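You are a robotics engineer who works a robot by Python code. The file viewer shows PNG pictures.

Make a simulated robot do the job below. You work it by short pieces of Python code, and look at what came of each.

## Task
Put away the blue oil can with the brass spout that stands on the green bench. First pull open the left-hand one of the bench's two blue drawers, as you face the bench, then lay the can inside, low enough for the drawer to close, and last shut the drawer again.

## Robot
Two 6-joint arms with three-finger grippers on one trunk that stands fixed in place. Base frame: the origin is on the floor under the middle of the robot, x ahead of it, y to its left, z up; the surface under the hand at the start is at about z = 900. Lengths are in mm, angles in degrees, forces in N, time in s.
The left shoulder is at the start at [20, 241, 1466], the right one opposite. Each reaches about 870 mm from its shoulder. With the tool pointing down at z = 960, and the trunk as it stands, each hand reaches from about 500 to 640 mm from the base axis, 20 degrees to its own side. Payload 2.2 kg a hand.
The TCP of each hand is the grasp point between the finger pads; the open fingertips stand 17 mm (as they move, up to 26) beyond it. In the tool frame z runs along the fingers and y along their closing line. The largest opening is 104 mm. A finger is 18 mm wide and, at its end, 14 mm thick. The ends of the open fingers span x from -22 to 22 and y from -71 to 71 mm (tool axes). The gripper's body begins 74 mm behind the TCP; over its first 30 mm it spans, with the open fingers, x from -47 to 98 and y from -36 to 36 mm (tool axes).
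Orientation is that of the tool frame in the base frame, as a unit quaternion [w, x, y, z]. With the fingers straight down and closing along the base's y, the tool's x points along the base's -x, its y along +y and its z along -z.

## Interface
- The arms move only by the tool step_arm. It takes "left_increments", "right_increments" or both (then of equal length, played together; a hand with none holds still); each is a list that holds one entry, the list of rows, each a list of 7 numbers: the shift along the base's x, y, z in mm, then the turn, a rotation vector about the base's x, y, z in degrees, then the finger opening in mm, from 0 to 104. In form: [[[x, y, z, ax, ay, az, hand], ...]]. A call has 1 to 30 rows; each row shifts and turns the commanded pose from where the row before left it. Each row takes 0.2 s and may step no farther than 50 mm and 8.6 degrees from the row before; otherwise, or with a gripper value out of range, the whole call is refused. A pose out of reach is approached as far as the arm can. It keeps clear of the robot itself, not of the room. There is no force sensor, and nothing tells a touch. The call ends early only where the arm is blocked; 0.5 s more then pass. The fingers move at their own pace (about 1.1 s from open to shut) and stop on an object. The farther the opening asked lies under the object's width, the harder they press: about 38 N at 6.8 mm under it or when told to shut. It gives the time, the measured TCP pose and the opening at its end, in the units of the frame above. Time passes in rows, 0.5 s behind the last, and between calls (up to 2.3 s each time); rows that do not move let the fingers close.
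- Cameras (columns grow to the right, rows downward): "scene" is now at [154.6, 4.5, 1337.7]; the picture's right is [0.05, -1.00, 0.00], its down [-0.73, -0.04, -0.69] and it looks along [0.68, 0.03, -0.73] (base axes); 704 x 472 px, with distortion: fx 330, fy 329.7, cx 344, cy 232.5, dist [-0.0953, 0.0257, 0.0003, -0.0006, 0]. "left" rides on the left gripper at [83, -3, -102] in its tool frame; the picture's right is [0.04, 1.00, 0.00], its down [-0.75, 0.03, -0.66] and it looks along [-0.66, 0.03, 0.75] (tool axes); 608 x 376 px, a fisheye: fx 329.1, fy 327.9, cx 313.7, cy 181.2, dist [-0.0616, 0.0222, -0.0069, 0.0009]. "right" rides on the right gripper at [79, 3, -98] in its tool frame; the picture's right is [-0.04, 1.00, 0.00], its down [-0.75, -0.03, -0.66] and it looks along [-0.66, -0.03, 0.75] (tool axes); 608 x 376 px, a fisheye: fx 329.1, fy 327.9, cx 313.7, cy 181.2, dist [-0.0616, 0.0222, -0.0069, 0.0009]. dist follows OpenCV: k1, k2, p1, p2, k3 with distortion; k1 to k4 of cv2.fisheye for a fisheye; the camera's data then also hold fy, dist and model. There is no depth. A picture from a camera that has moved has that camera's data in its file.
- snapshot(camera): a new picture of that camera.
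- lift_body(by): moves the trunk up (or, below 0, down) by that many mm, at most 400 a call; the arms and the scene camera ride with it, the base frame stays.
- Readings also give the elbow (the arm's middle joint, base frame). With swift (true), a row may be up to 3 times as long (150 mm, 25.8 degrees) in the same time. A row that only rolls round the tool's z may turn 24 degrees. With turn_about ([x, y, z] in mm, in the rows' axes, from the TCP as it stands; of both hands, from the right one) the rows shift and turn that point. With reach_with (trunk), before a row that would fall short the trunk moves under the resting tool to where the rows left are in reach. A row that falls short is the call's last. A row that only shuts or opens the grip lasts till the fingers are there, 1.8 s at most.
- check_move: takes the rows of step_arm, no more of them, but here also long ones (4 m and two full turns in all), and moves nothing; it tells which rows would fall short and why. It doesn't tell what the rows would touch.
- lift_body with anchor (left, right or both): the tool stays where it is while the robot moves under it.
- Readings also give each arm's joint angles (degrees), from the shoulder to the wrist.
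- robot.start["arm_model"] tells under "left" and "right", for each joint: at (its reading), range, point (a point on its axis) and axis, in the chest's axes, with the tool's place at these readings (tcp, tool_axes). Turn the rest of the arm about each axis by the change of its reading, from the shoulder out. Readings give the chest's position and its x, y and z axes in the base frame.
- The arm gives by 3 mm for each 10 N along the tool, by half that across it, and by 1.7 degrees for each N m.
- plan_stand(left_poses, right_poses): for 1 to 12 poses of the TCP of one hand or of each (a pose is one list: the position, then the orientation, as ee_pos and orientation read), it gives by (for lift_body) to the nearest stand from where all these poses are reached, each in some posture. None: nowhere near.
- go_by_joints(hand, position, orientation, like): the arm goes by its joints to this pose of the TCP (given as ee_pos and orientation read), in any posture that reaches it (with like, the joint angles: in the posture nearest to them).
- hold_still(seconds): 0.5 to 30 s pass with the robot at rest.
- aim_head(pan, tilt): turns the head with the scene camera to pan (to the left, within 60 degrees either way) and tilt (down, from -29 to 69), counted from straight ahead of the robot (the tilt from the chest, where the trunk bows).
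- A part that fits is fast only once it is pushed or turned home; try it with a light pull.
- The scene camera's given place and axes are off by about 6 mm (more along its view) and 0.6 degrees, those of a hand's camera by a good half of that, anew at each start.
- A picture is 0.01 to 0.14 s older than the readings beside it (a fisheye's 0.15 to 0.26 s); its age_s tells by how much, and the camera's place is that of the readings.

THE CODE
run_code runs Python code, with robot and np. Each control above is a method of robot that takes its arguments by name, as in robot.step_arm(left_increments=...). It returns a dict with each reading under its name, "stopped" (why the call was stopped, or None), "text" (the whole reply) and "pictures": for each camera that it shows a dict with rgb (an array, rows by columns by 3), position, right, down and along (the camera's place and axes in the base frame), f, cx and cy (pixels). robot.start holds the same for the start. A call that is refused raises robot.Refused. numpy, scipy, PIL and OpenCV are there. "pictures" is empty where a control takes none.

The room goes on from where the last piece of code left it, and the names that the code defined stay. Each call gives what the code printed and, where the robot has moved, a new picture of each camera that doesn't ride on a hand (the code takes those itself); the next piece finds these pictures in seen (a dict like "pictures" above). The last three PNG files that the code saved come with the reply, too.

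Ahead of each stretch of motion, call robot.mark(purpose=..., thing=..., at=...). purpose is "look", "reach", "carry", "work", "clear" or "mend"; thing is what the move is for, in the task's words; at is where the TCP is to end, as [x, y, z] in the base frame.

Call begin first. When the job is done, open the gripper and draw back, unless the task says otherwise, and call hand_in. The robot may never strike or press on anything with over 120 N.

Request:
begin()

```text
The code runs in /workdir/runs/start0.
time: 0.0
left_ee_pos: [470.5, 418.0, 1102.9]
left_orientation: [0.001, -0.001, 1.0, -0.001]
left_finger_gap: 103.9
left_joint angles: [24.4, 28.7, 0.0, 91.2, 29.0, -115.2, 0.7]
left_elbow: [170.8, 407.7, 1202.2]
right_ee_pos: [625.9, -72.0, 1143.7]
right_orientation: [0.0, 0.0, 1.0, -0.001]
right_finger_gap: 103.9
right_joint angles: [58.4, -16.5, 0.0, 43.0, -8.8, -102.2, 12.3]
right_elbow: [318.2, -144.5, 1318.6]
trunk travel left (down, up): [-658.0, 84.0]
chest position: [0.6, 1.6, 1466.1]
chest axes: [[1.0, 0.0004, -0.002], [-0.0004, 1.0, -0.0002], [0.002, 0.0002, 1.0]]
head pan, tilt: [2.9, 46.7]
at 0 s; pictures: scene
```

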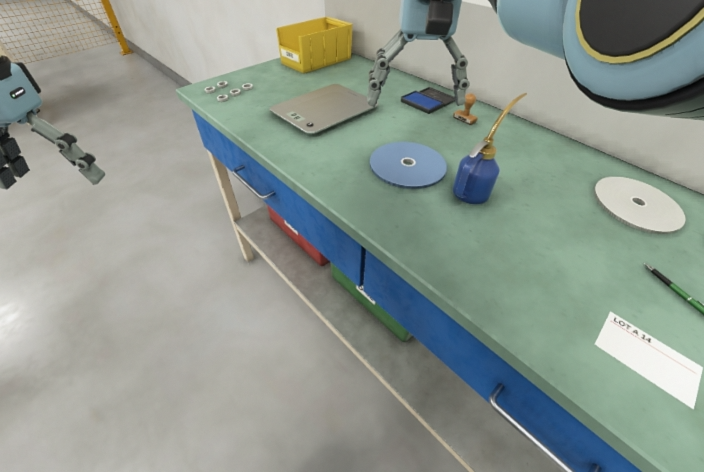

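```python
import json, numpy as np, cv2
from PIL import Image
s=robot.start
for k,v in s.items():
    if k not in('pictures',): print(k, v if k!='text' else '')
for c,p in s['pictures'].items():
    print(c,{k:(v if k!='rgb' else v.shape) for k,v in p.items()})
p=s['pictures']['scene']
Image.fromarray(p['rgb']).resize((704*2,472*2),Image.LANCZOS).save('s0.png')
pl=robot.snapshot(camera='left'); pr=robot.snapshot(camera='right')
print(pl.keys())
for nm,q in(('left',pl),('right',pr)):
    pp=q['pictures'][nm]
    print({k:(v if k!='rgb' else v.shape) for k,v in pp.items()})
    Image.fromarray(pp['rgb']).resize((608*2,376*2),Image.LANCZOS).save(nm+'0.png')
```

```text
stopped None
text 
time 0.0
left_ee_pos [470.5, 418.0, 1102.9]
left_orientation [0.001, -0.001, 1.0, -0.001]
left_finger_gap 103.9
left_joint angles [24.4, 28.7, 0.0, 91.2, 29.0, -115.2, 0.7]
left_elbow [170.8, 407.7, 1202.2]
right_ee_pos [625.9, -72.0, 1143.7]
right_orientation [0.0, 0.0, 1.0, -0.001]
right_finger_gap 103.9
right_joint angles [58.4, -16.5, 0.0, 43.0, -8.8, -102.2, 12.3]
right_elbow [318.2, -144.5, 1318.6]
trunk travel left (down, up) [-658.0, 84.0]
chest position [0.6, 1.6, 1466.1]
chest axes [[1.0, 0.0004, -0.002], [-0.0004, 1.0, -0.0002], [0.002, 0.0002, 1.0]]
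head pan, tilt [2.9, 46.7]
arm_model {'left': {'at': [24.37, 28.73, 0.0, 91.19, 29.05, -115.17, 0.68], 'range': [[-66.0, 170.0], [-23.0, 147.0], [0.0, 0.0], [2.0, 144.0], [-164.0, 164.0], [-115.0, 115.0], [-172.0, 172.0]], 'point': [[19.3, 169.9, 0.3], [19.3, 240.9, 0.3], [56.6, 290.4, -81.9], [171.4, 406.0, -261.2], [274.5, 419.6, -241.6], [469.0, 417.4, -149.1], [469.3, 417.4, -204.1]], 'axis': [[0.0, -1.0, -0.0002], [0.9107, -0.0001, 0.4131], [0.0, 0.0, 0.0], [0.1986, -0.8768, -0.438], [-0.903, 0.01, -0.4295], [-0.0114, -0.9999, 0.0006], [-0.0047, 0.0006, 1.0]], 'slides': [False, False, False, False, False, False, False], 'tcp': [470.0, 417.3, -361.3], 'tool_axes': [[-1.0, -0.0005, -0.0047], [-0.0005, 1.0, -0.0006], [0.0047, -0.0006, -1.0]]}, 'right': {'at': [58.42, -16.53, 0.0, 42.99, -8.79, -102.24, 12.28], 'range': [[-66.0, 170.0], [-23.0, 147.0], [0.0, 0.0], [2.0, 144.0], [-164.0, 164.0], [-115.0, 115.0], [-172.0, 172.0]], 'point': [[19.3, -170.5, 0.2], [19.3, -241.5, 0.2], [103.4, -212.1, -51.4], [315.6, -143.8, -146.0], [417.7, -116.8, -153.7], [623.3, -71.9, -107.6], [623.4, -71.9, -162.6]], 'axis': [[0.0, -1.0, -0.0002], [-0.5234, 0.0002, -0.8521], [0.0, 0.0, 0.0], [0.2425, -0.9586, -0.1491], [0.9544, 0.2081, 0.214], [0.213, -0.977, 0.0001], [0.002, 0.0003, -1.0]], 'slides': [False, False, False, False, False, False, False], 'tcp': [623.7, -71.9, -319.8], 'tool_axes': [[-1.0, -0.0003, -0.002], [-0.0003, 1.0, 0.0003], [0.002, 0.0003, -1.0]]}}
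scene {'position': array([ 154.6,    4.5, 1337.7]), 'right': array([ 5.040e-02, -9.987e-01,  2.000e-04]), 'down': array([-0.7274, -0.0368, -0.6852]), 'along': array([ 0.6844,  0.0344, -0.7283]), 'f': 330.0, 'cx': 344.0, 'cy': 232.5, 'fy': 329.7, 'dist': array([-0.0953,  0.0257,  0.0003, -0.0006,  0.    ]), 'model': 'radial', 'age_s': 0.103, 'rgb': (472, 704, 3)}
right {'position': array([ 545.6,  -67. , 1242.9]), 'right': array([3.960e-02, 9.992e-01, 1.000e-04]), 'down': array([ 0.7543, -0.0299,  0.6559]), 'along': array([ 0.6554, -0.0258, -0.7549]), 'f': 329.1, 'cx': 313.7, 'cy': 181.2, 'fy': 327.9, 'dist': array([-0.0616,  0.0222, -0.0069,  0.0009]), 'model': 'fisheye', 'age_s': 0.23, 'rgb': (376, 608, 3)}
left {'position': array([ 387.9,  414.3, 1205.8]), 'right': array([-0.0414,  0.9992, -0.0027]), 'down': array([0.752 , 0.0329, 0.6584]), 'along': array([ 0.658 ,  0.0253, -0.7526]), 'f': 329.1, 'cx': 313.7, 'cy': 181.2, 'fy': 327.9, 'dist': array([-0.0616,  0.0222, -0.0069,  0.0009]), 'model': 'fisheye', 'age_s': 0.185, 'rgb': (376, 608, 3)}
dict_keys(['stopped', 'text', 'taken', 'pictures'])
{'position': array([ 387.9,  414.3, 1205.8]), 'right': array([-0.0414,  0.9992, -0.0027]), 'down': array([0.752 , 0.0329, 0.6584]), 'along': array([ 0.658 ,  0.0253, -0.7526]), 'f': 329.1, 'cx': 313.7, 'cy': 181.2, 'fy': 327.9, 'dist': array([-0.0616,  0.0222, -0.0069,  0.0009]), 'model': 'fisheye', 'age_s': 0.185, 'rgb': (376, 608, 3)}
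{'position': array([ 545.6,  -67. , 1242.9]), 'right': array([3.960e-02, 9.992e-01, 1.000e-04]), 'down': array([ 0.7543, -0.0299,  0.6559]), 'along': array([ 0.6554, -0.0258, -0.7549]), 'f': 329.1, 'cx': 313.7, 'cy': 181.2, 'fy': 327.9, 'dist': array([-0.0616,  0.0222, -0.0069,  0.0009]), 'model': 'fisheye', 'age_s': 0.23, 'rgb': (376, 608, 3)}
at 0 s; pictures: s0.png, left0.png, right0.png
```

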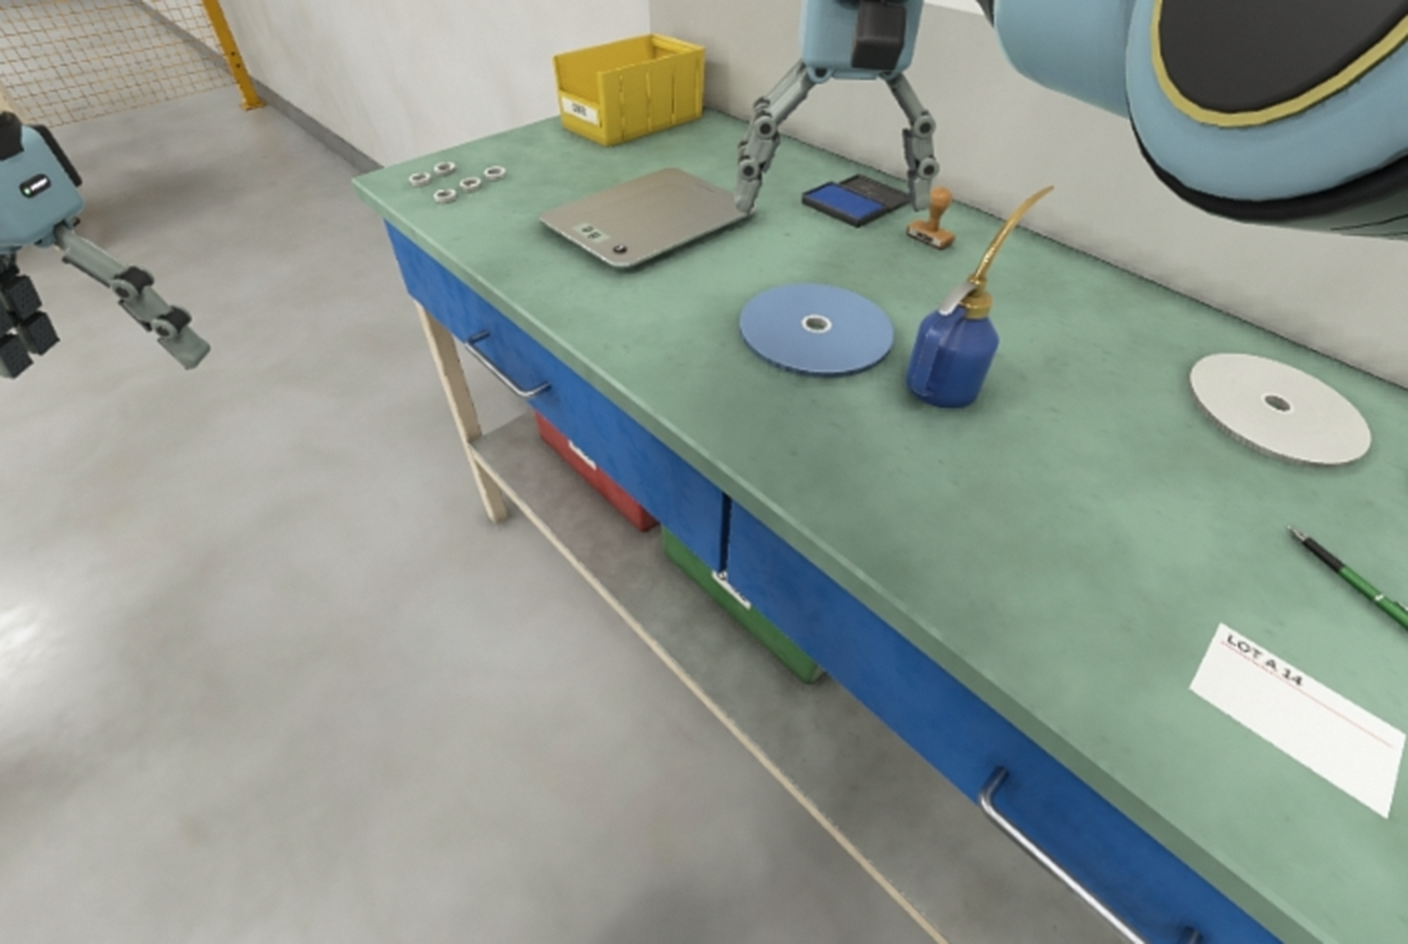

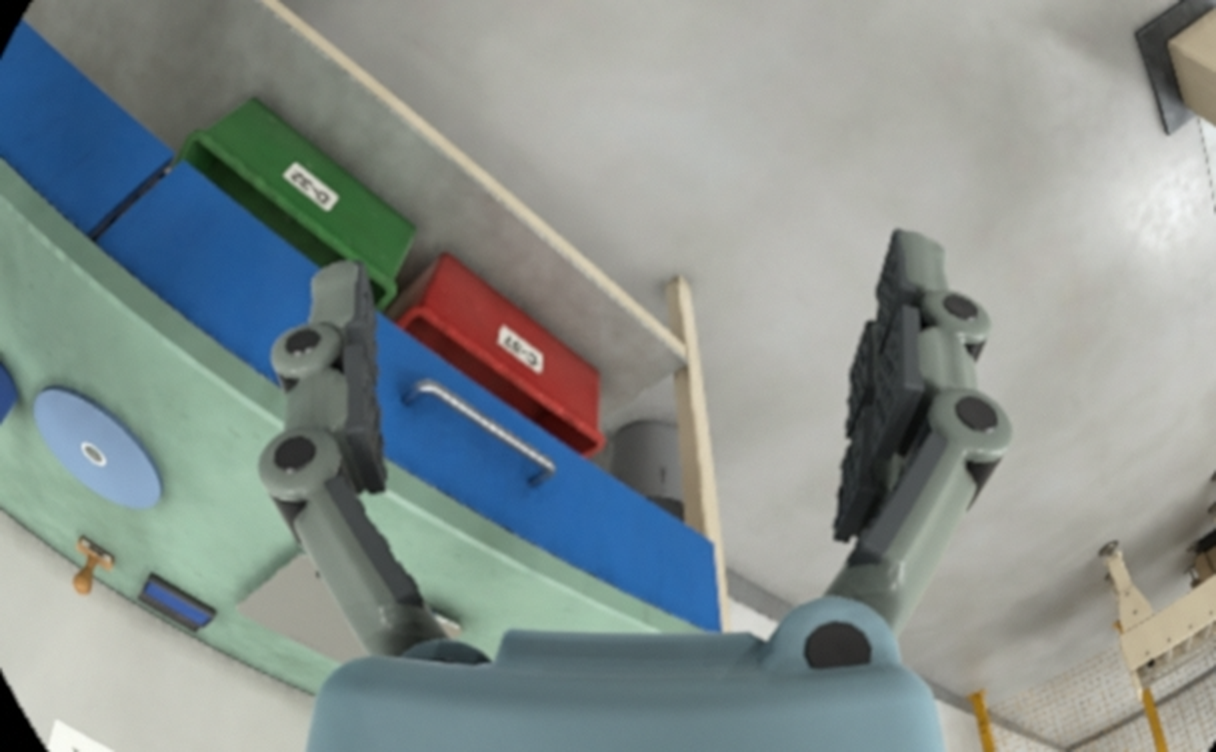

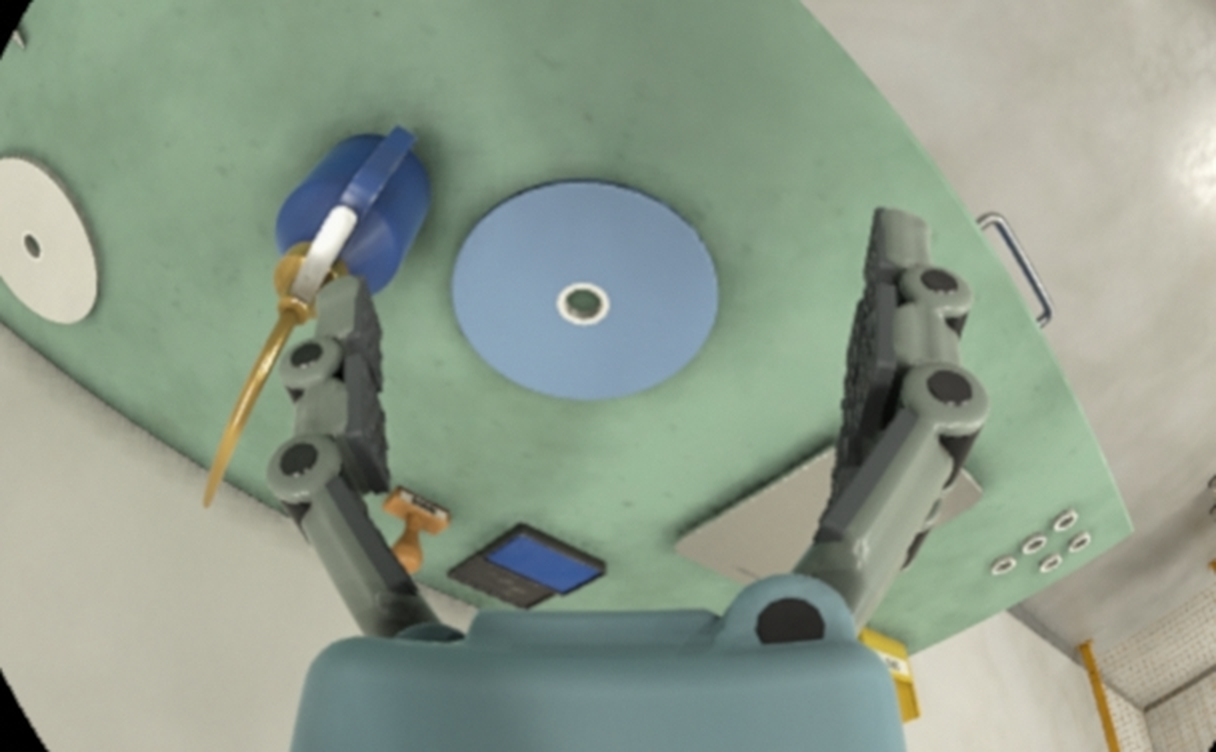

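```python
from scipy.spatial.transform import Rotation as Rot
from scipy.optimize import least_squares
S0=s['pictures']['scene']; L0=pl['pictures']['left']; R0=pr['pictures']['right']
def K(p): return np.array([[p['f'],0,p['cx']],[0,p['fy'],p['cy']],[0,0,1.]])
def axes(p): 
    M=np.array([p['right'],p['down'],p['along']],float).T
    u,_,vt=np.linalg.svd(M); return u@vt
def ray(p,uv):
    pt=np.array(uv,float).reshape(1,1,2)
    if p['model']=='fisheye': n=cv2.fisheye.undistortPoints(pt,K(p),np.array(p['dist'],float).reshape(4,1))
    else: n=cv2.undistortPointsIter(pt,K(p),np.array(p['dist'],float),None,None,(cv2.TERM_CRITERIA_COUNT|cv2.TERM_CRITERIA_EPS,100,1e-10))
    d=axes(p)@np.array([n[0,0,0],n[0,0,1],1.]); return np.array(p['position'],float),d/np.linalg.norm(d)
def proj(p,X):
    X=np.atleast_2d(np.array(X,float)); c=(X-p['position'])@axes(p)
    if p['model']=='fisheye':
        r=np.hypot(c[:,0],c[:,1]); th=np.arctan2(r,c[:,2]); k=p['dist']
        td=th*(1+k[0]*th**2+k[1]*th**4+k[2]*th**6+k[3]*th**8)
        return np.stack([p['f']*td*c[:,0]/r+p['cx'],p['fy']*td*c[:,1]/r+p['cy']],1)
    uv,_=cv2.projectPoints(c.reshape(-1,1,3),np.zeros(3),np.zeros(3),K(p),np.array(p['dist'],float)); return uv.reshape(-1,2)
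def onz(p,uv,z):
    o,d=ray(p,uv); return o+d*(z-o[2])/d[2]
def onplane(p,uv,P,n):
    o,d=ray(p,uv); return o+d*np.dot(np.array(P)-o,n)/np.dot(d,n)
def tri(*obs):
    A=np.zeros((3,3));b=np.zeros(3);rs=[ray(p,uv) for p,uv in obs]
    for o,d in rs:
        M=np.eye(3)-np.outer(d,d);A+=M;b+=M@o
    X=np.linalg.solve(A,b)
    return X,[round(float(np.linalg.norm(np.cross(X-o,d))),1) for o,d in rs]
from PIL import ImageDraw
def crop(p,box,name,sc=6,pts=None,grid=10,lines=None):
    x0,y0,x1,y1=box
    im=Image.fromarray(p['rgb']).crop(box).resize(((x1-x0)*sc,(y1-y0)*sc),Image.BICUBIC)
    d=ImageDraw.Draw(im)
    T=lambda u,v:((u-x0+.5)*sc,(v-y0+.5)*sc)
    if grid:
        for u in range(-(-x0//grid)*grid,x1,grid):
            a,_=T(u,0); d.line([(a,0),(a,8)],fill=(255,0,0)); d.text((a+2,8),str(u),fill=(255,0,0))
        for v in range(-(-y0//grid)*grid,y1,grid):
            _,b=T(0,v); d.line([(0,b),(8,b)],fill=(255,0,0)); d.text((10,b-5),str(v),fill=(255,0,0))
    if pts is not None:
        for u,v in proj(p,pts):
            a,b=T(u,v); d.ellipse([a-2,b-2,a+2,b+2],fill=(255,0,0))
    if lines is not None:
        for ln in lines:
            q=[T(u,v) for u,v in proj(p,ln)]; d.line(q,fill=(255,0,255))
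    im.save(name)
np.set_printoptions(precision=1,suppress=True)
crop(S0,(430,80,550,215),'a.png',8)
crop(R0,(85,50,235,265),'b.png',6)
crop(S0,(170,80,300,220),'c.png',8)
```

```text
at 0 s; pictures: a.png, b.png, c.png
```

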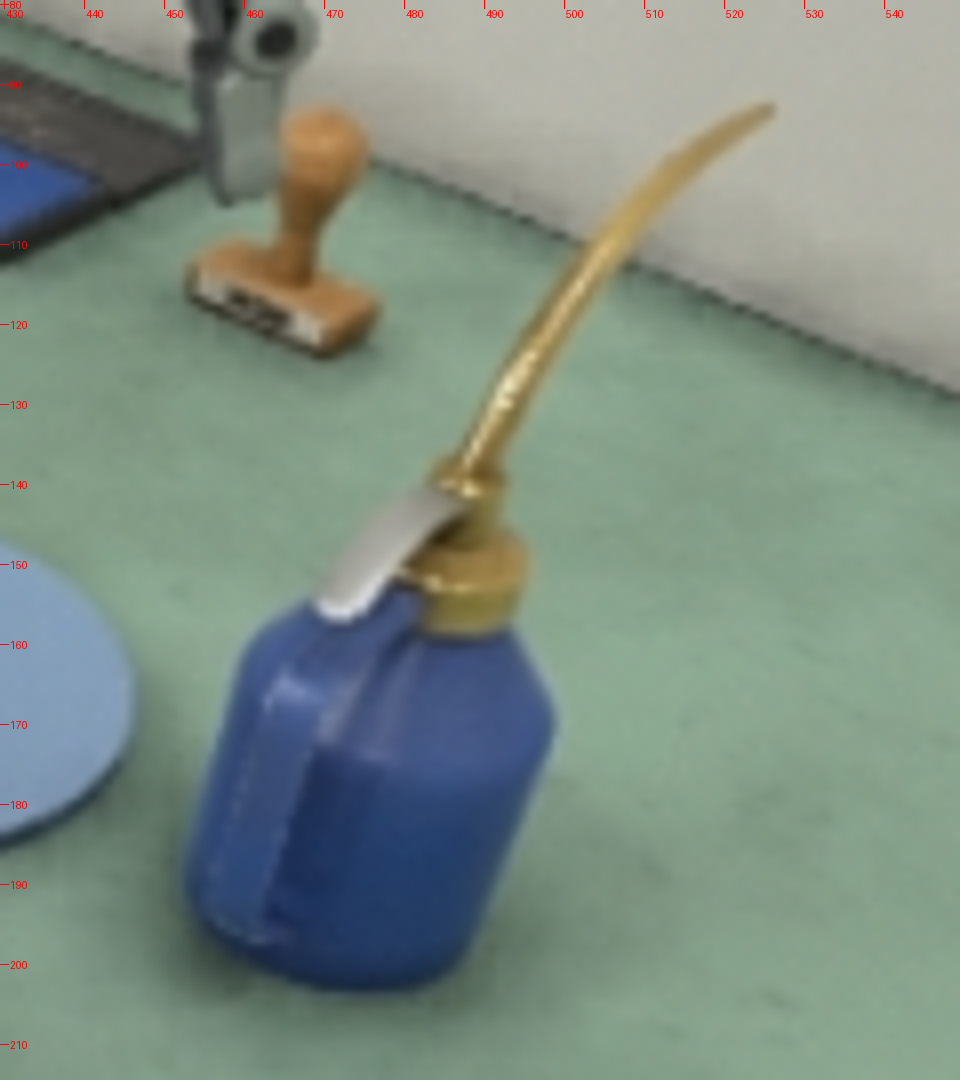

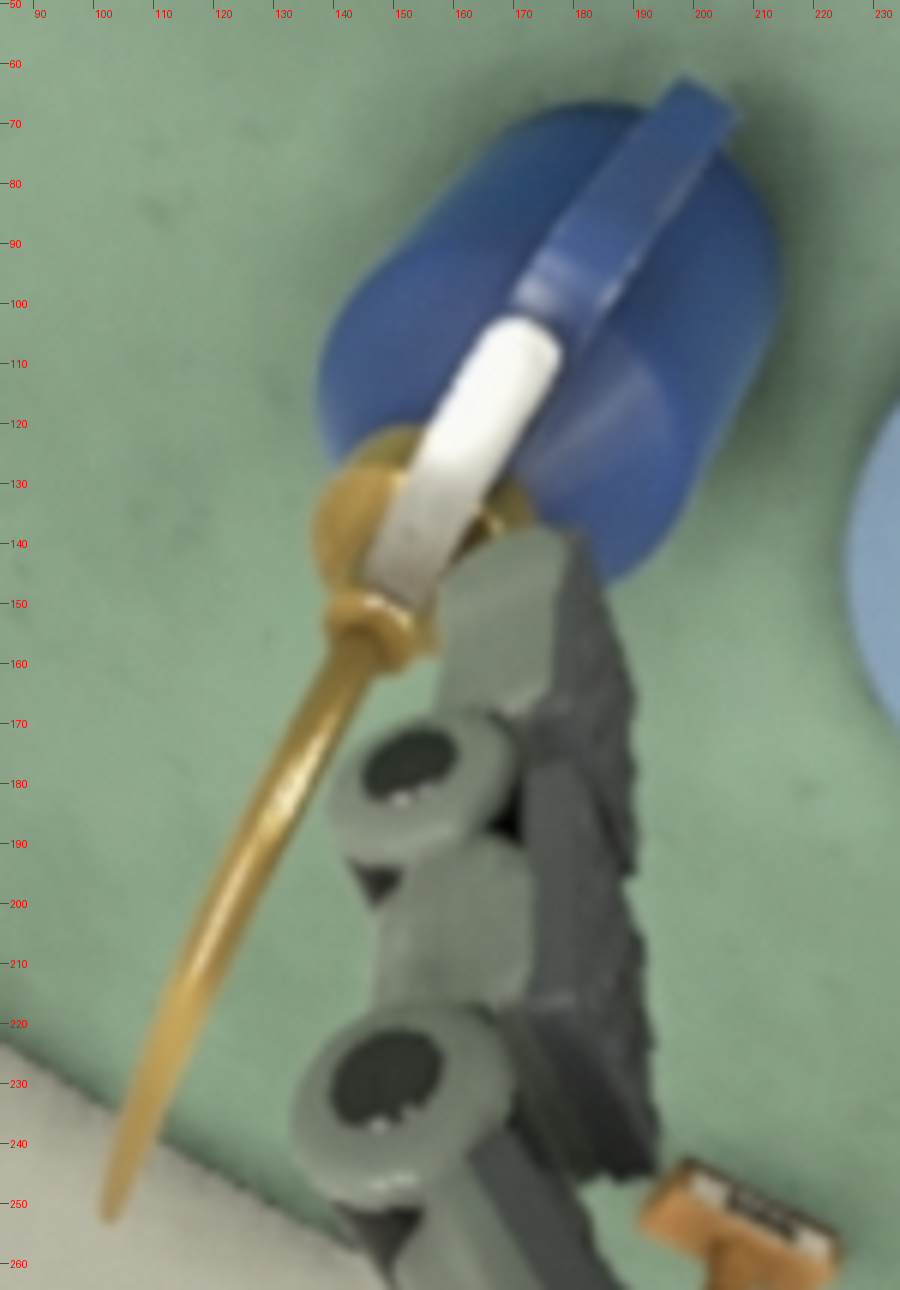

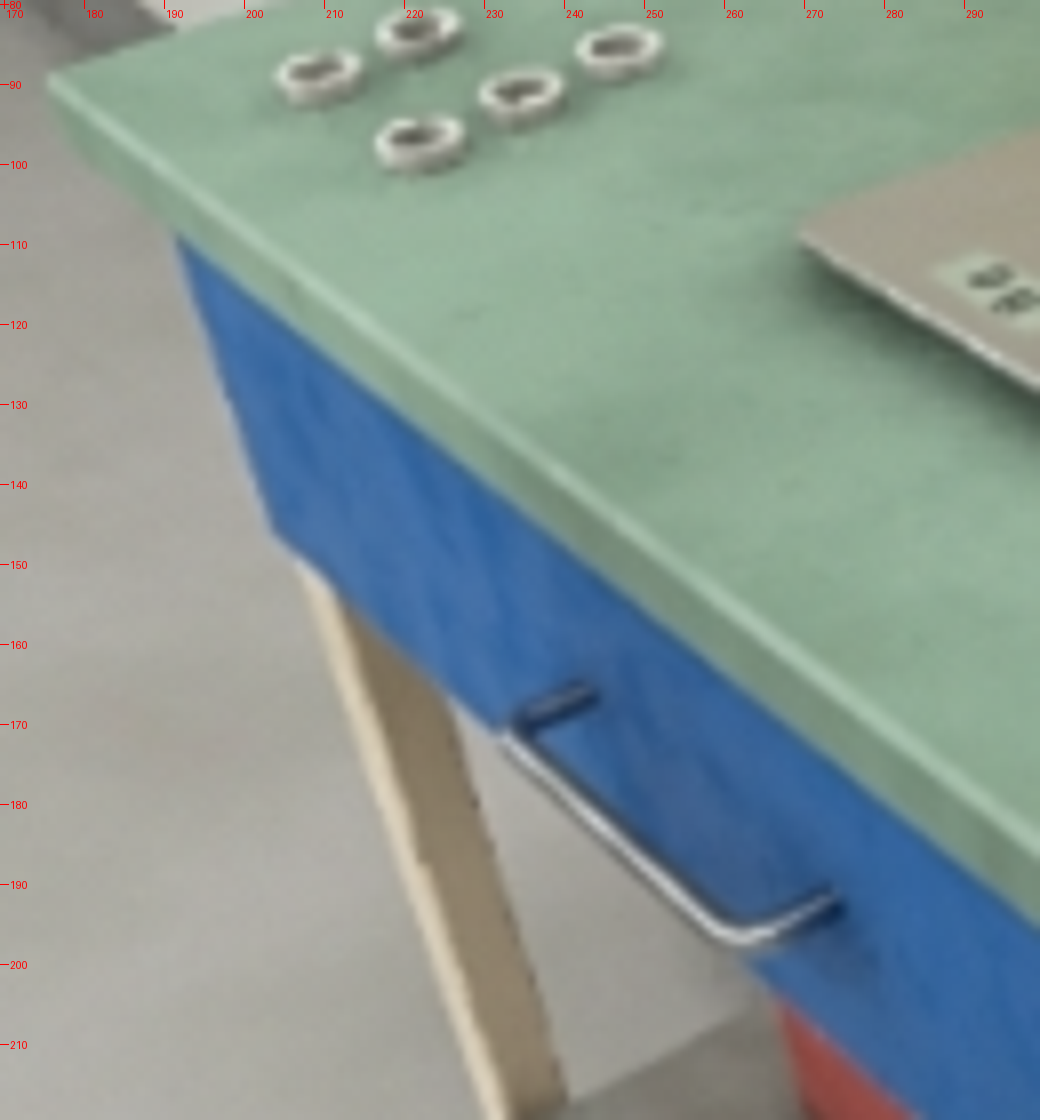

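```python
crop(L0,(185,165,375,325),'a.png',6)
crop(R0,(470,85,590,300),'b.png',6)
crop(L0,(0,50,130,280),'c.png',6)
```

```text
at 0 s; pictures: a.png, b.png, c.png
```

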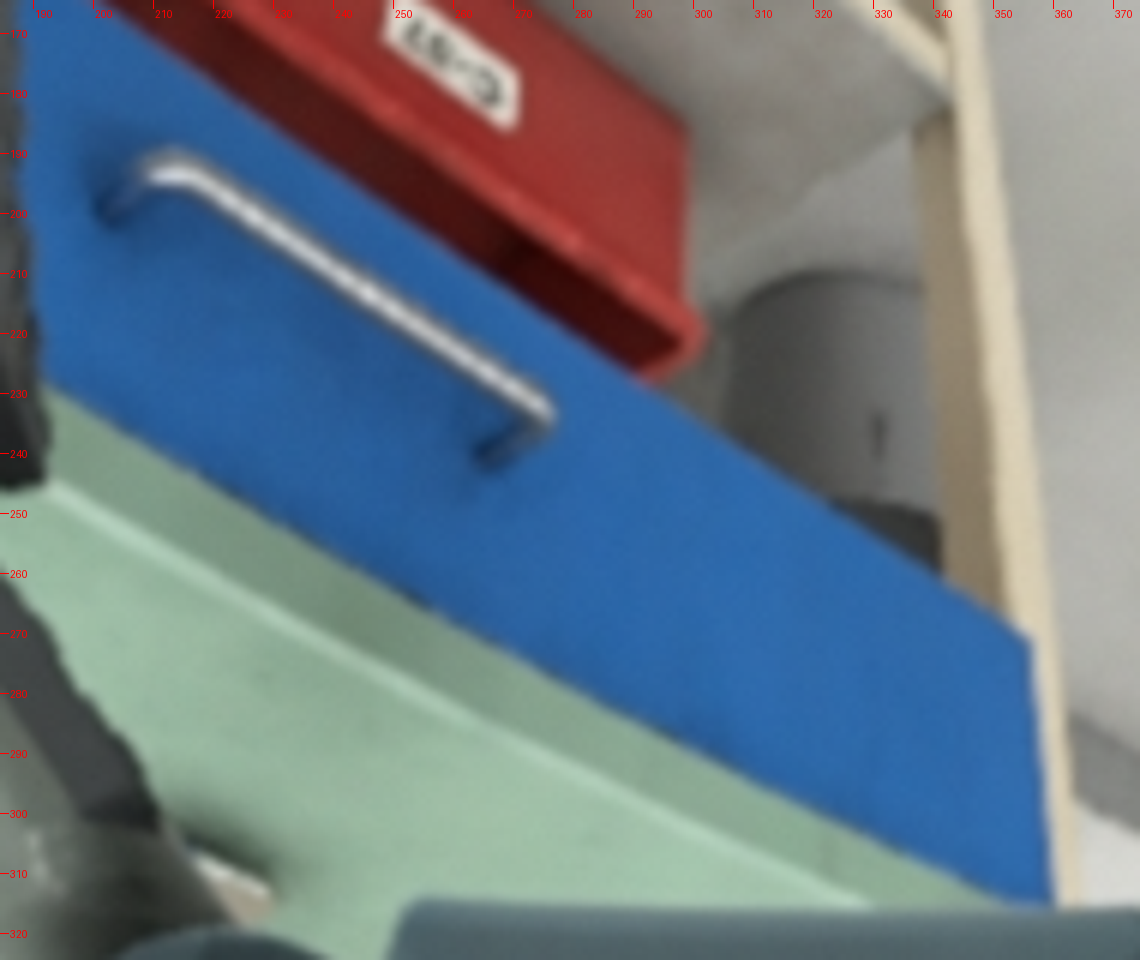

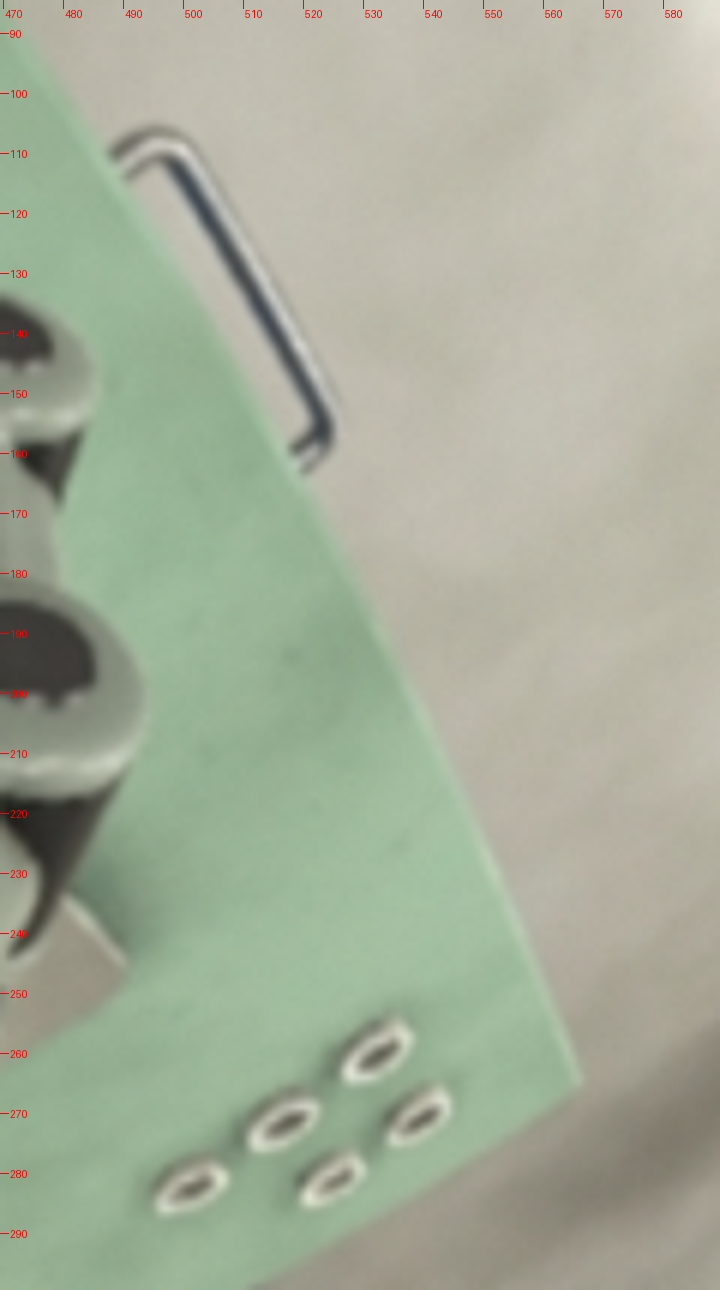

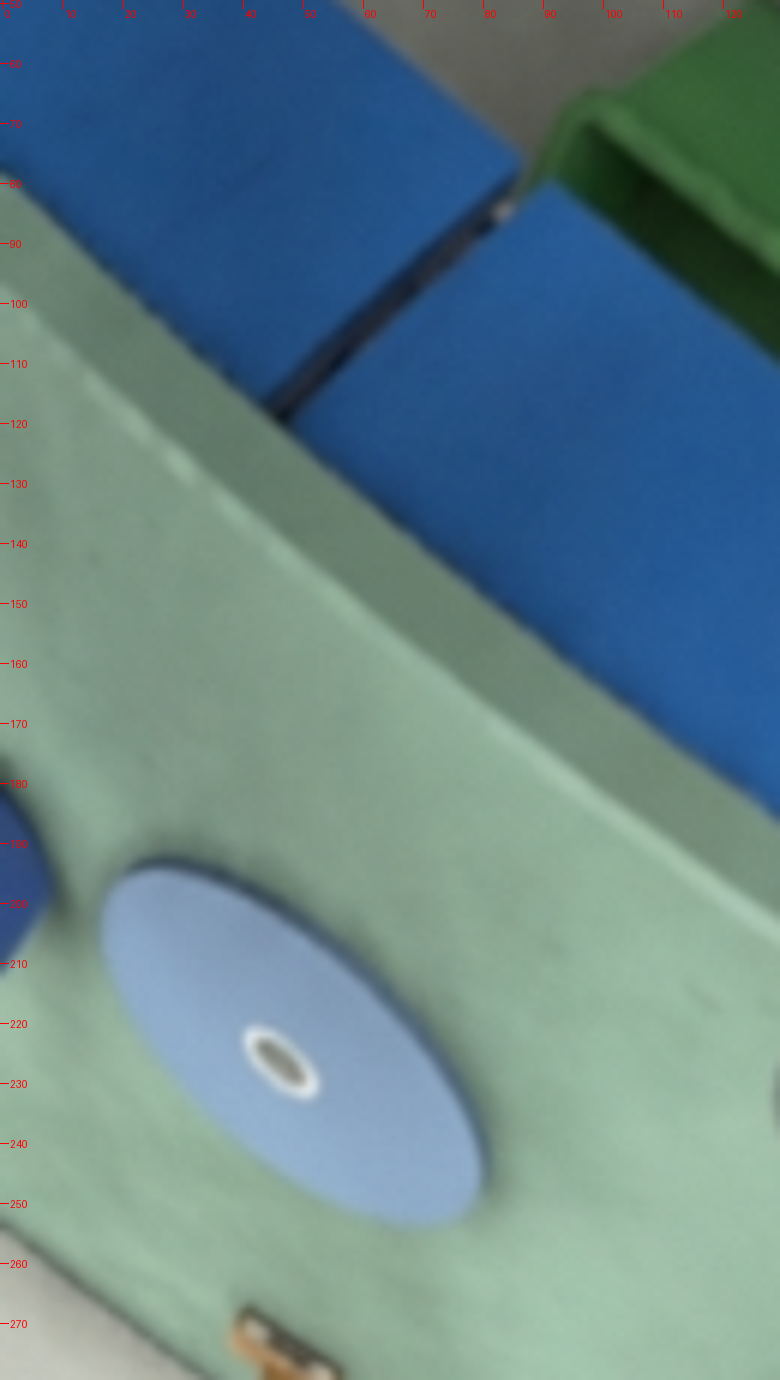

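```python
crop(S0,(330,130,450,310),'a.png',6)
crop(S0,(470,350,704,472),'b.png',5)
```

```text
at 0 s; pictures: a.png, b.png
```

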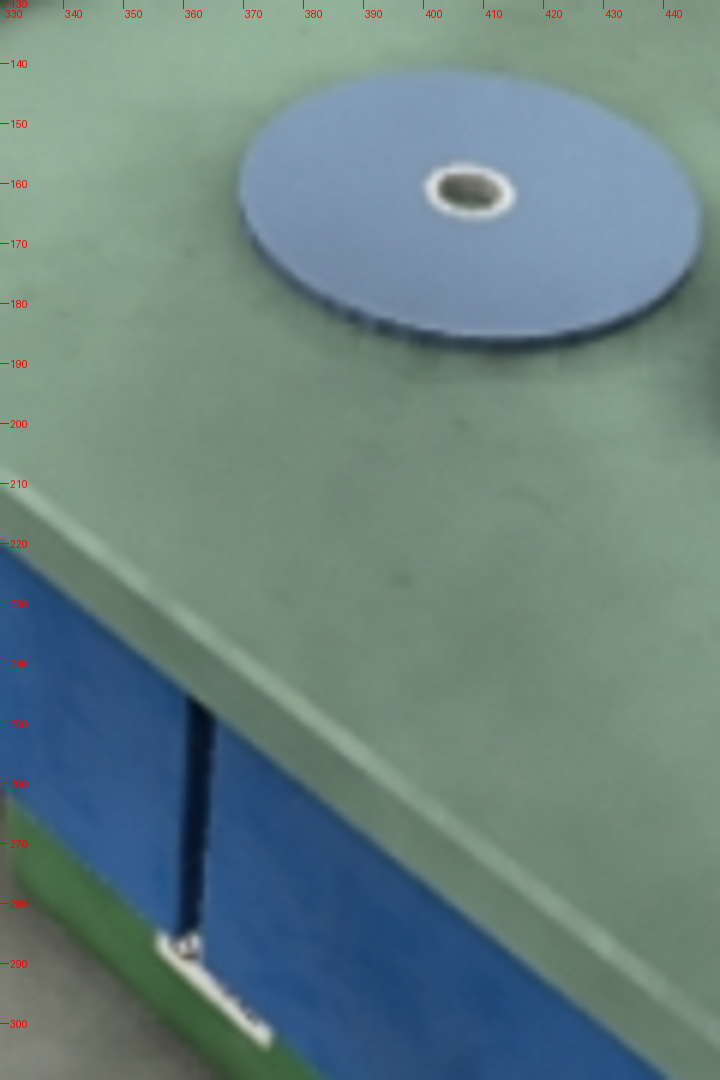

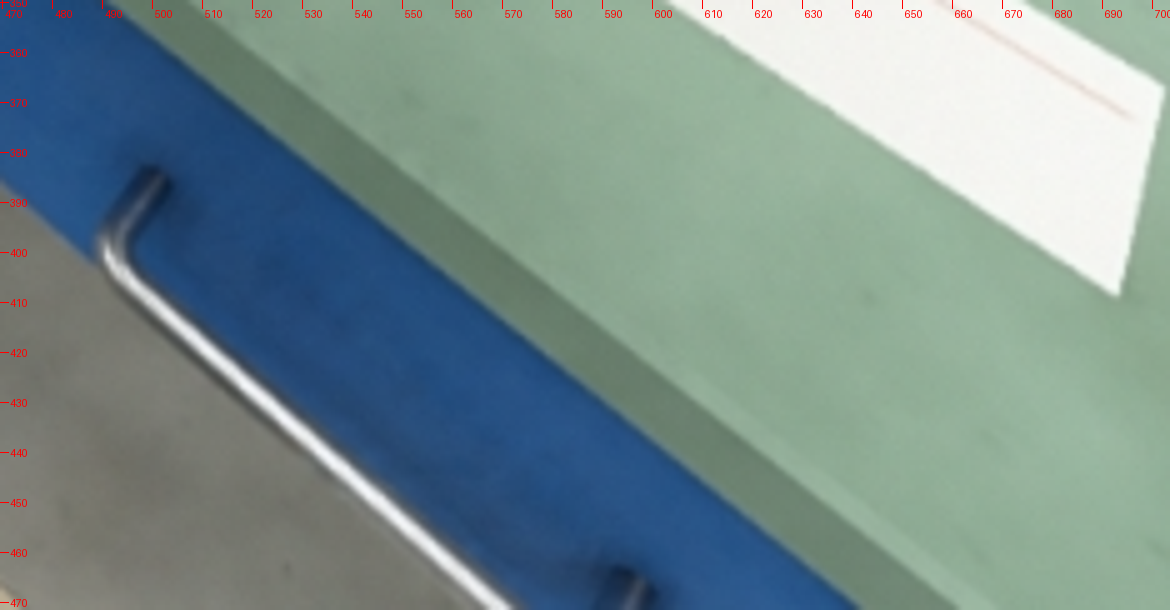

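```python
pts={
'disc':[(S0,(407.7,161.2)),(R0,(291.3,151.5)),(L0,(46.3,226.4))],
'corner':[(S0,(175.5,89)),(R0,(566.3,265))],
'nut1':[(S0,(221.7,96.5)),(R0,(532.3,259.6))],
'nut2':[(S0,(246.7,85.3)),(R0,(501.3,282.3))],
'nut3':[(S0,(208.8,88.3)),(R0,(539.3,270.6))],
'hfootL':[(S0,(243,166)),(L0,(265.3,240.8))],
'hfootR':[(S0,(274,192)),(L0,(202,199.8))],
'hcornL':[(S0,(233,171)),(L0,(275.5,233.5)),(R0,(524.3,156.5))],
'hcornR':[(S0,(261.5,196.5)),(L0,(213,192.3)),(R0,(496,108.7))],
'drawerBL':[(S0,(203.5,146.5)),(L0,(356.3,271.5))],
'drawerBR':[(S0,(358.8,286)),(L0,(91.5,79.5))],
'drawerTR':[(S0,(360.7,245.5)),(L0,(47.5,120.5))],
'tip':[(S0,(526,93)),(R0,(102.3,253))],
'spoutbase':[(S0,(488,138.5)),(R0,(145,155.5))],
'leverend':[(S0,(471.5,156.3)),(R0,(173,104))],
'strapbot':[(S0,(459,196.5)),(R0,(203,65.5))],
'straptop':[(S0,(466,166)),(R0,(178,98))],
}
P={}
for k,o in pts.items():
    X,e=tri(*o);P[k]=X;print(k,X,e)
for uv in [(176,89.5),(240,140),(330,209),(360,232.5),(449,302),(510,351),(660,470)]:
    print(uv,onz(S0,uv,900))
for uv in [(566.3,265),(520,164),(474,92),(400,0)]:
    print(uv,onz(R0,uv,900))
for uv in [(0,99),(30,127.5),(80,169),(129,206),(193,245),(260,283.5),(329,315)]:
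    print(uv,onz(L0,uv,900))
```

```text
disc [ 786.8 -106.   909.7] [2.3, 2.4, 3.0]
corner [1190.4  614.6  895.5] [4.0, 4.0]
nut1 [1108.7  425.4  904.5] [4.5, 4.5]
nut2 [1189.4  368.3  906. ] [4.3, 4.3]
nut3 [1175.4  491.3  902.2] [4.7, 4.7]
hfootL [924.2 335.  784.6] [0.8, 0.8]
hfootR [810.3 220.7 785.5] [0.5, 0.5]
hcornL [897.1 356.8 784.1] [1.0, 2.2, 3.2]
hcornR [787.9 246.8 786.3] [2.2, 1.2, 2.9]
drawerBL [1157.   564.4  702.2] [2.4, 2.4]
drawerBR [580.3  -7.9 708.4] [0.1, 0.1]
drawerTR [578.5  -7.4 855.7] [3.0, 3.0]
tip [ 798.5 -320.6 1070. ] [4.0, 4.0]
spoutbase [ 699.4 -231.6 1023.7] [2.7, 2.7]
leverend [ 655.9 -193.1 1012. ] [3.3, 3.3]
strapbot [ 656.8 -194.1  918.3] [3.1, 3.1]
straptop [ 660.7 -194.1  989.1] [0.5, 0.5]
(176, 89.5) [1185.5  611.   900. ]
(240, 140) [873.9 304.1 900. ]
(330, 209) [627.5  55.7 900. ]
(360, 232.5) [567.4  -3.9 900. ]
(449, 302) [ 427.4 -143.5  900. ]
(510, 351) [ 350.3 -218.2  900. ]
(660, 470) [ 210.7 -355.9  900. ]
(566.3, 265) [1174.3  597.6  900. ]
(520, 164) [820.4 244.3 900. ]
(474, 92) [703.9 126.2 900. ]
(400, 0) [596.7  20.8 900. ]
(0, 99) [507.6 -65.5 900. ]
(30, 127.5) [565.9  -8.  900. ]
(80, 169) [646.2  73.2 900. ]
(129, 206) [718.5 142.7 900. ]
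(193, 245) [802.  234.3 900. ]
(260, 283.5) [908. 337. 900.]
(329, 315) [1036.1  473.2  900. ]
at 0 s; pictures: none, as the robot has not moved
```

```python
U=np.array([1,1,0])/np.sqrt(2); W=np.array([1,-1,0])/np.sqrt(2); Z=np.array([0,0,1.])
def B(u,w,z): return U*u+W*w+Z*z
def toB(X): X=np.array(X); return np.array([X@U,X@W,X@Z]).T
for k in P: print(k,toB(P[k]))
def quat(M):
    q=Rot.from_matrix(M).as_quat(); return [float(q[3]),float(q[0]),float(q[1]),float(q[2])]
def mat(q): return Rot.from_quat([q[1],q[2],q[3],q[0]]).as_matrix()
def frame(z,y):
    z=np.array(z,float);z/=np.linalg.norm(z); y=np.array(y,float); y=y-z*(y@z); y/=np.linalg.norm(y); return np.array([np.cross(y,z),y,z]).T
def pose(p,M): return [float(v) for v in p]+quat(M)
rad=np.radians
def hframe(yaw,pitch,sg=1):
    h=W*np.cos(rad(yaw))+U*np.sin(rad(yaw))
    z=h*np.cos(rad(pitch))-Z*np.sin(rad(pitch))
    y=np.cross(z,U); y*=np.sign(y[2])*sg
    return frame(z,y)
for yaw in (0,15,30):
  for pitch in (0,20,40):
    M=hframe(yaw,pitch)
    r=robot.plan_stand(left_poses=[pose(B(810,380,785),M),pose(B(810,100,785),M)])
    print(yaw,pitch,r['text'])
```

```text
disc [481.4 631.3 909.7]
corner [1276.3  407.1  895.5]
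nut1 [1084.7  483.2  904.5]
nut2 [1101.5  580.6  906. ]
nut3 [1178.5  483.8  902.2]
hfootL [890.4 416.6 784.6]
hfootR [729.  416.9 785.5]
hcornL [886.6 382.1 784.1]
hcornR [731.7 382.6 786.3]
drawerBL [1217.3  419.   702.2]
drawerBR [404.8 415.9 708.4]
drawerTR [403.9 414.3 855.7]
tip [ 337.9  791.3 1070. ]
spoutbase [ 330.8  658.4 1023.7]
leverend [ 327.2  600.3 1012. ]
strapbot [327.2 601.7 918.3]
straptop [329.9 604.5 989.1]
0 0 by: -600.0
0 20 by: -600.0
0 40 by: None
15 0 by: -600.0
15 20 by: -600.0
15 40 by: -600.0
30 0 by: -500.0
30 20 by: -500.0
30 40 by: -600.0
at 0 s; pictures: scene
```

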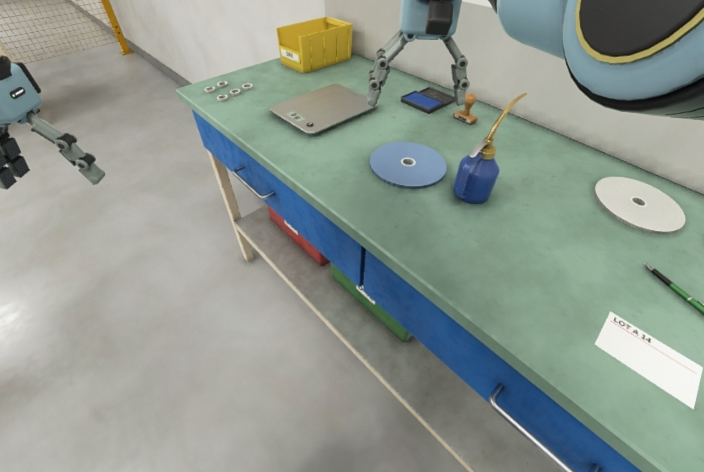

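```python
import time
AM=s['arm_model']
def fk(side,q,full=False):
    m=AM[side]; R=np.eye(3); t=np.zeros(3); pts=[]
    for i in range(7):
        a=np.array(m['axis'][i]); p=np.array(m['point'][i])
        pts.append(R@p+t)
        if np.linalg.norm(a)<.5: continue
        Ri=Rot.from_rotvec(a/np.linalg.norm(a)*rad(q[i]-m['at'][i])).as_matrix()
        t=R@(p-Ri@p)+t; R=R@Ri
    tcp=R@np.array(m['tcp'])+t; M=R@np.array(m['tool_axes']).T
    return (tcp,M,np.array(pts)) if full else (tcp,M)
for side in('left','right'):
    t,M,pp=fk(side,AM[side]['at'],True); print(t,pp,np.linalg.norm(pp[3]-pp[1]),np.linalg.norm(pp[5]-pp[3]),np.linalg.norm(t-pp[5]))
    for e in (2,10,20,30,60,90,144):
        q=list(AM[side]['at']);q[3]=e; t,M,pp=fk(side,q,True); print(e,np.linalg.norm(pp[5]-pp[1]),end='; ')
    print()
t0=time.time()
Md=frame(-Z,[0,1,0])
for z in (900,700,600,500,400,300,200,100,0):
    r=robot.plan_stand(left_poses=[pose([300,300,z],Md)]); print(z,r['text'],time.time()-t0)
print(r)
r=robot.check_move(left_increments=[[[370,-114,-318,0,0,0,104]]]); print(r['text'])
```

```text
[ 470.   417.3 -361.3] [[  19.3  169.9    0.3]
 [  19.3  240.9    0.3]
 [  56.6  290.4  -81.9]
 [ 171.4  406.  -261.2]
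 [ 274.5  419.6 -241.6]
 [ 469.   417.4 -149.1]
 [ 469.3  417.4 -204.1]] 344.6370119415499 318.21711141923214 212.20237981700396
2 661.01360171591; 10 662.8465494802275; 20 660.6041754400009; 30 653.3423170308826; 60 602.184567216122; 90 510.08782961095625; 144 263.035898469061; 
[ 623.7  -71.9 -319.8] [[  19.3 -170.5    0.2]
 [  19.3 -241.5    0.2]
 [ 103.4 -212.1  -51.4]
 [ 315.6 -143.8 -146. ]
 [ 417.7 -116.8 -153.7]
 [ 623.3  -71.9 -107.6]
 [ 623.4  -71.9 -162.6]] 344.54813887176925 318.31346185796156 212.20037700249264
2 661.0109994365898; 10 662.8533705861413; 20 660.6226226802958; 30 653.3721361868841; 60 602.24606595494; 90 510.1754061510459; 144 263.1459832130127; 
900 by: 0.0 0.17530322074890137
700 by: -100.0 0.34621119499206543
600 by: -200.0 0.5203731060028076
500 by: -300.0 0.7044339179992676
400 by: -400.0 0.8831639289855957
300 by: -500.0 1.0619666576385498
200 by: -600.0 1.2436010837554932
100 by: -600.0 1.4217748641967773
0 by: None 1.593944787979126
{'stopped': None, 'text': 'by: None', 'by': None, 'pictures': {}}
left hand would fall short: row 1 (row 1: the arm is stretched; short by 309.0 mm and 0.0 degrees; no clear posture reaches the last pose from here; with reach_with the robot looks for a place from which the rows are in reach)
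at 0 s; pictures: scene
```

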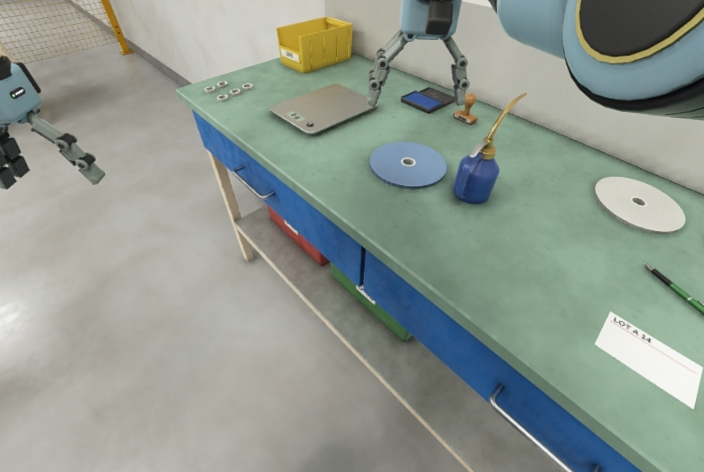

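```python
def by_w(wr,d):
    d=np.array(d,float); d/=np.linalg.norm(d)
    M=frame(d,[0,1,0])
    return robot.plan_stand(left_poses=[pose(np.array(wr)+212.2*d,M)])['by']
res={}
for b in (0,-100,-200,-300,-400,-500,-600):
    pts_=[]
    for ang in (20,45,70,90):
        d=np.array([np.cos(rad(ang)),0,-np.sin(rad(ang))]); c=np.array([20,241,1466+b])
        dd=np.array([np.cos(rad(ang-20)),0,-np.sin(rad(ang-20))])
        lo,hi=560,1000
        for i in range(7):
            m=(lo+hi)/2; r=by_w(c+d*m,dd)
            if r is not None and r>=b-1: lo=m
            else: hi=m
        pts_.append(c+d*(lo+hi)/2)
    pts_=np.array(pts_)
    f=least_squares(lambda x:np.hypot(pts_[:,0]-x[0],pts_[:,2]-x[1])-x[2],[20,1466+b,660])
    res[b]=pts_; print(b,f.x,f.fun,np.linalg.norm(pts_-np.array([20,241,1466+b]),axis=1))
```

```text
0 [  20.  1466.   561.7] [ 0.  0. -0.  0.] [561.7 561.7 561.7 561.7]
-100 [  20.  1366.   561.7] [0. 0. 0. 0.] [561.7 561.7 561.7 561.7]
-200 [  20.  1266.   561.7] [ 0.  0. -0.  0.] [561.7 561.7 561.7 561.7]
-300 [  20.  1166.   561.7] [ 0.  0. -0.  0.] [561.7 561.7 561.7 561.7]
-400 [  11.9 1098.8  594.8] [ 0.2 -0.5  0.5 -0.2] [575.5 565.2 561.7 561.7]
-500 [  34.  1011.3  605.1] [-1.4  4.2 -4.9  2.1] [599.5 585.8 561.7 561.7]
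-600 [219.9 752.3 497.1] [  4.3 -12.4  14.6  -6.5] [726.7 702.7 664.8 561.7]
at 0 s; pictures: scene
```

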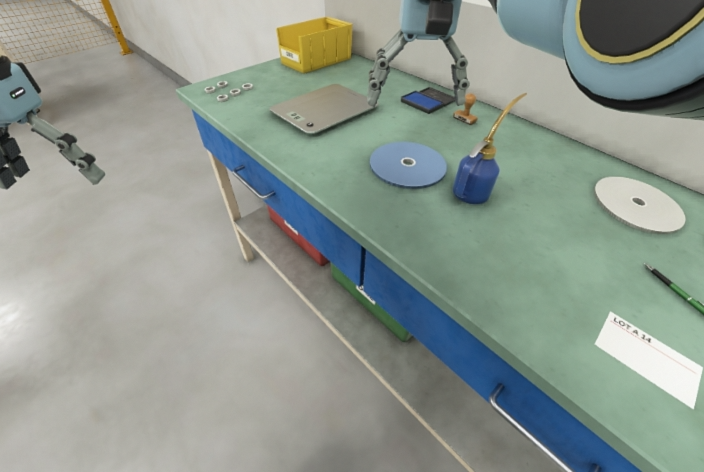

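```python
xs=list(range(300,901,40))
print('     ',' '.join('%4d'%x for x in xs))
for z in range(1400,299,-50):
    row=[]
    for x in xs:
        r=by_w([x,241,z],[1,0,-0.5]); row.append('   .' if r is None else '%4d'%r)
    print('%5d'%z,' '.join(row))
```

```text
300  340  380  420  460  500  540  580  620  660  700  740  780  820  860  900
 1400    0    0    0    0    0    0    0    0    0    .    .    .    .    .    .    .
 1350    0    0    0    0    0    0    0 -100 -100    .    .    .    .    .    .    .
 1300    0    0    0    0    0    0 -100 -200 -200    .    .    .    .    .    .    .
 1250    0    0    0    0    0    0 -100 -200 -300 -300    .    .    .    .    .    .
 1200    0    0    0    0    0 -100 -200 -300 -300 -300    .    .    .    .    .    .
 1150    0    0    0    0 -100 -100 -200 -400 -400 -400    .    .    .    .    .    .
 1100    0    0    0 -100 -100 -200 -300 -400 -500 -500 -500    .    .    .    .    .
 1050    0    0 -100 -100 -200 -200 -300 -400 -500 -600 -600    .    .    .    .    .
 1000 -100 -100 -100 -200 -200 -300 -300 -400 -500 -600 -600    .    .    .    .    .
  950 -100 -100 -200 -200 -200 -300 -400 -400 -500 -600 -600 -600    .    .    .    .
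  900 -200 -200 -200 -200 -300 -300 -400 -500 -600 -600 -600 -600    .    .    .    .
  850 -200 -200 -300 -300 -300 -400 -400 -500 -600 -600 -600 -600    .    .    .    .
  800 -300 -300 -300 -300 -400 -400 -500 -500 -600 -600 -600 -600    .    .    .    .
  750 -300 -300 -300 -400 -400 -500 -500 -600 -600 -600 -600    .    .    .    .    .
  700 -300 -400 -400 -400 -500 -500 -500 -600 -600 -600 -600    .    .    .    .    .
  650 -400 -400 -400 -500 -500 -500 -600 -600 -600 -600 -600    .    .    .    .    .
  600 -400 -500 -500 -500 -500 -600 -600 -600 -600 -600    .    .    .    .    .    .
  550 -500 -500 -500 -500 -600 -600 -600 -600 -600 -600    .    .    .    .    .    .
  500 -500 -500 -600 -600 -600 -600 -600 -600 -600    .    .    .    .    .    .    .
  450 -600 -600 -600 -600 -600 -600 -600 -600    .    .    .    .    .    .    .    .
  400 -600 -600 -600 -600 -600 -600 -600    .    .    .    .    .    .    .    .    .
  350 -600 -600 -600 -600 -600    .    .    .    .    .    .    .    .    .    .    .
  300 -600 -600 -600    .    .    .    .    .    .    .    .    .    .    .    .    .
at 0 s; pictures: scene
```

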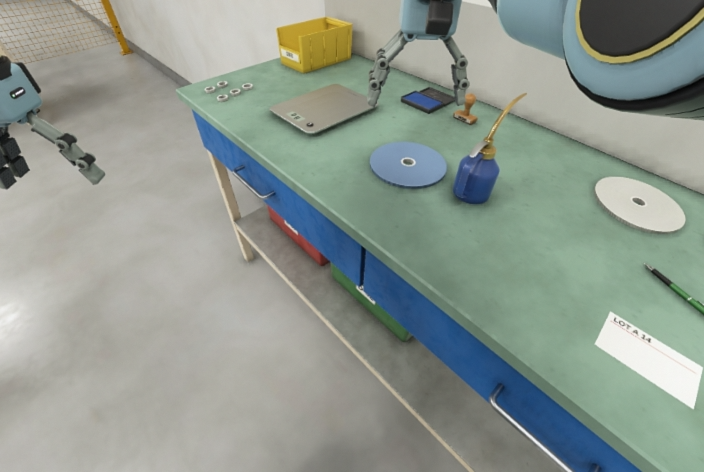

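```python
res={}
for b in (0,-100,-200,-300,-400,-500):
    pts_=[]
    for ang in (12,25,40,55,70):
        d=np.array([np.cos(rad(ang)),0,-np.sin(rad(ang))]); c=np.array([20,241,1466+b])
        lo,hi=450,700
        for i in range(7):
            m=(lo+hi)/2; r=by_w(c+d*m,[1,0,-0.5])
            if r is not None and r>=b-1: lo=m
            else: hi=m
        pts_.append(c+d*(lo+hi)/2)
    pts_=np.array(pts_); res[b]=pts_
    print(b,np.linalg.norm(pts_-np.array([20,241,1466+b]),axis=1))
pts_=[]
for ang in (-20,0,12,25,40,55):
    d=np.array([np.cos(rad(ang)),0,-np.sin(rad(ang))]); c=np.array([20,241,866])
    lo,hi=550,850
    for i in range(7):
        m=(lo+hi)/2; r=by_w(c+d*m,[1,0,-0.5])
        if r is not None: lo=m
        else: hi=m
    pts_.append(c+d*(lo+hi)/2)
pts_=np.array(pts_);print(np.linalg.norm(pts_-c,axis=1))
f=least_squares(lambda x:np.hypot(pts_[:,0]-x[0],pts_[:,2]-x[1])-x[2],[20,866,660]);print(f.x,f.fun)
```

```text
0 [536.9 536.9 536.9 536.9 536.9]
-100 [538.9 538.9 536.9 536.9 536.9]
-200 [544.7 542.8 542.8 540.8 538.9]
-300 [556.4 554.5 552.5 548.6 544.7]
-400 [576.  572.1 568.2 560.4 550.6]
-500 [601.4 597.5 589.6 576.  560.4]
[719.9 729.3 729.3 722.3 708.2 689.5]
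[117.4 859.  632.1] [-0.1 -0.2  0.6 -0.1 -0.5  0.3]
at 0 s; pictures: scene
```

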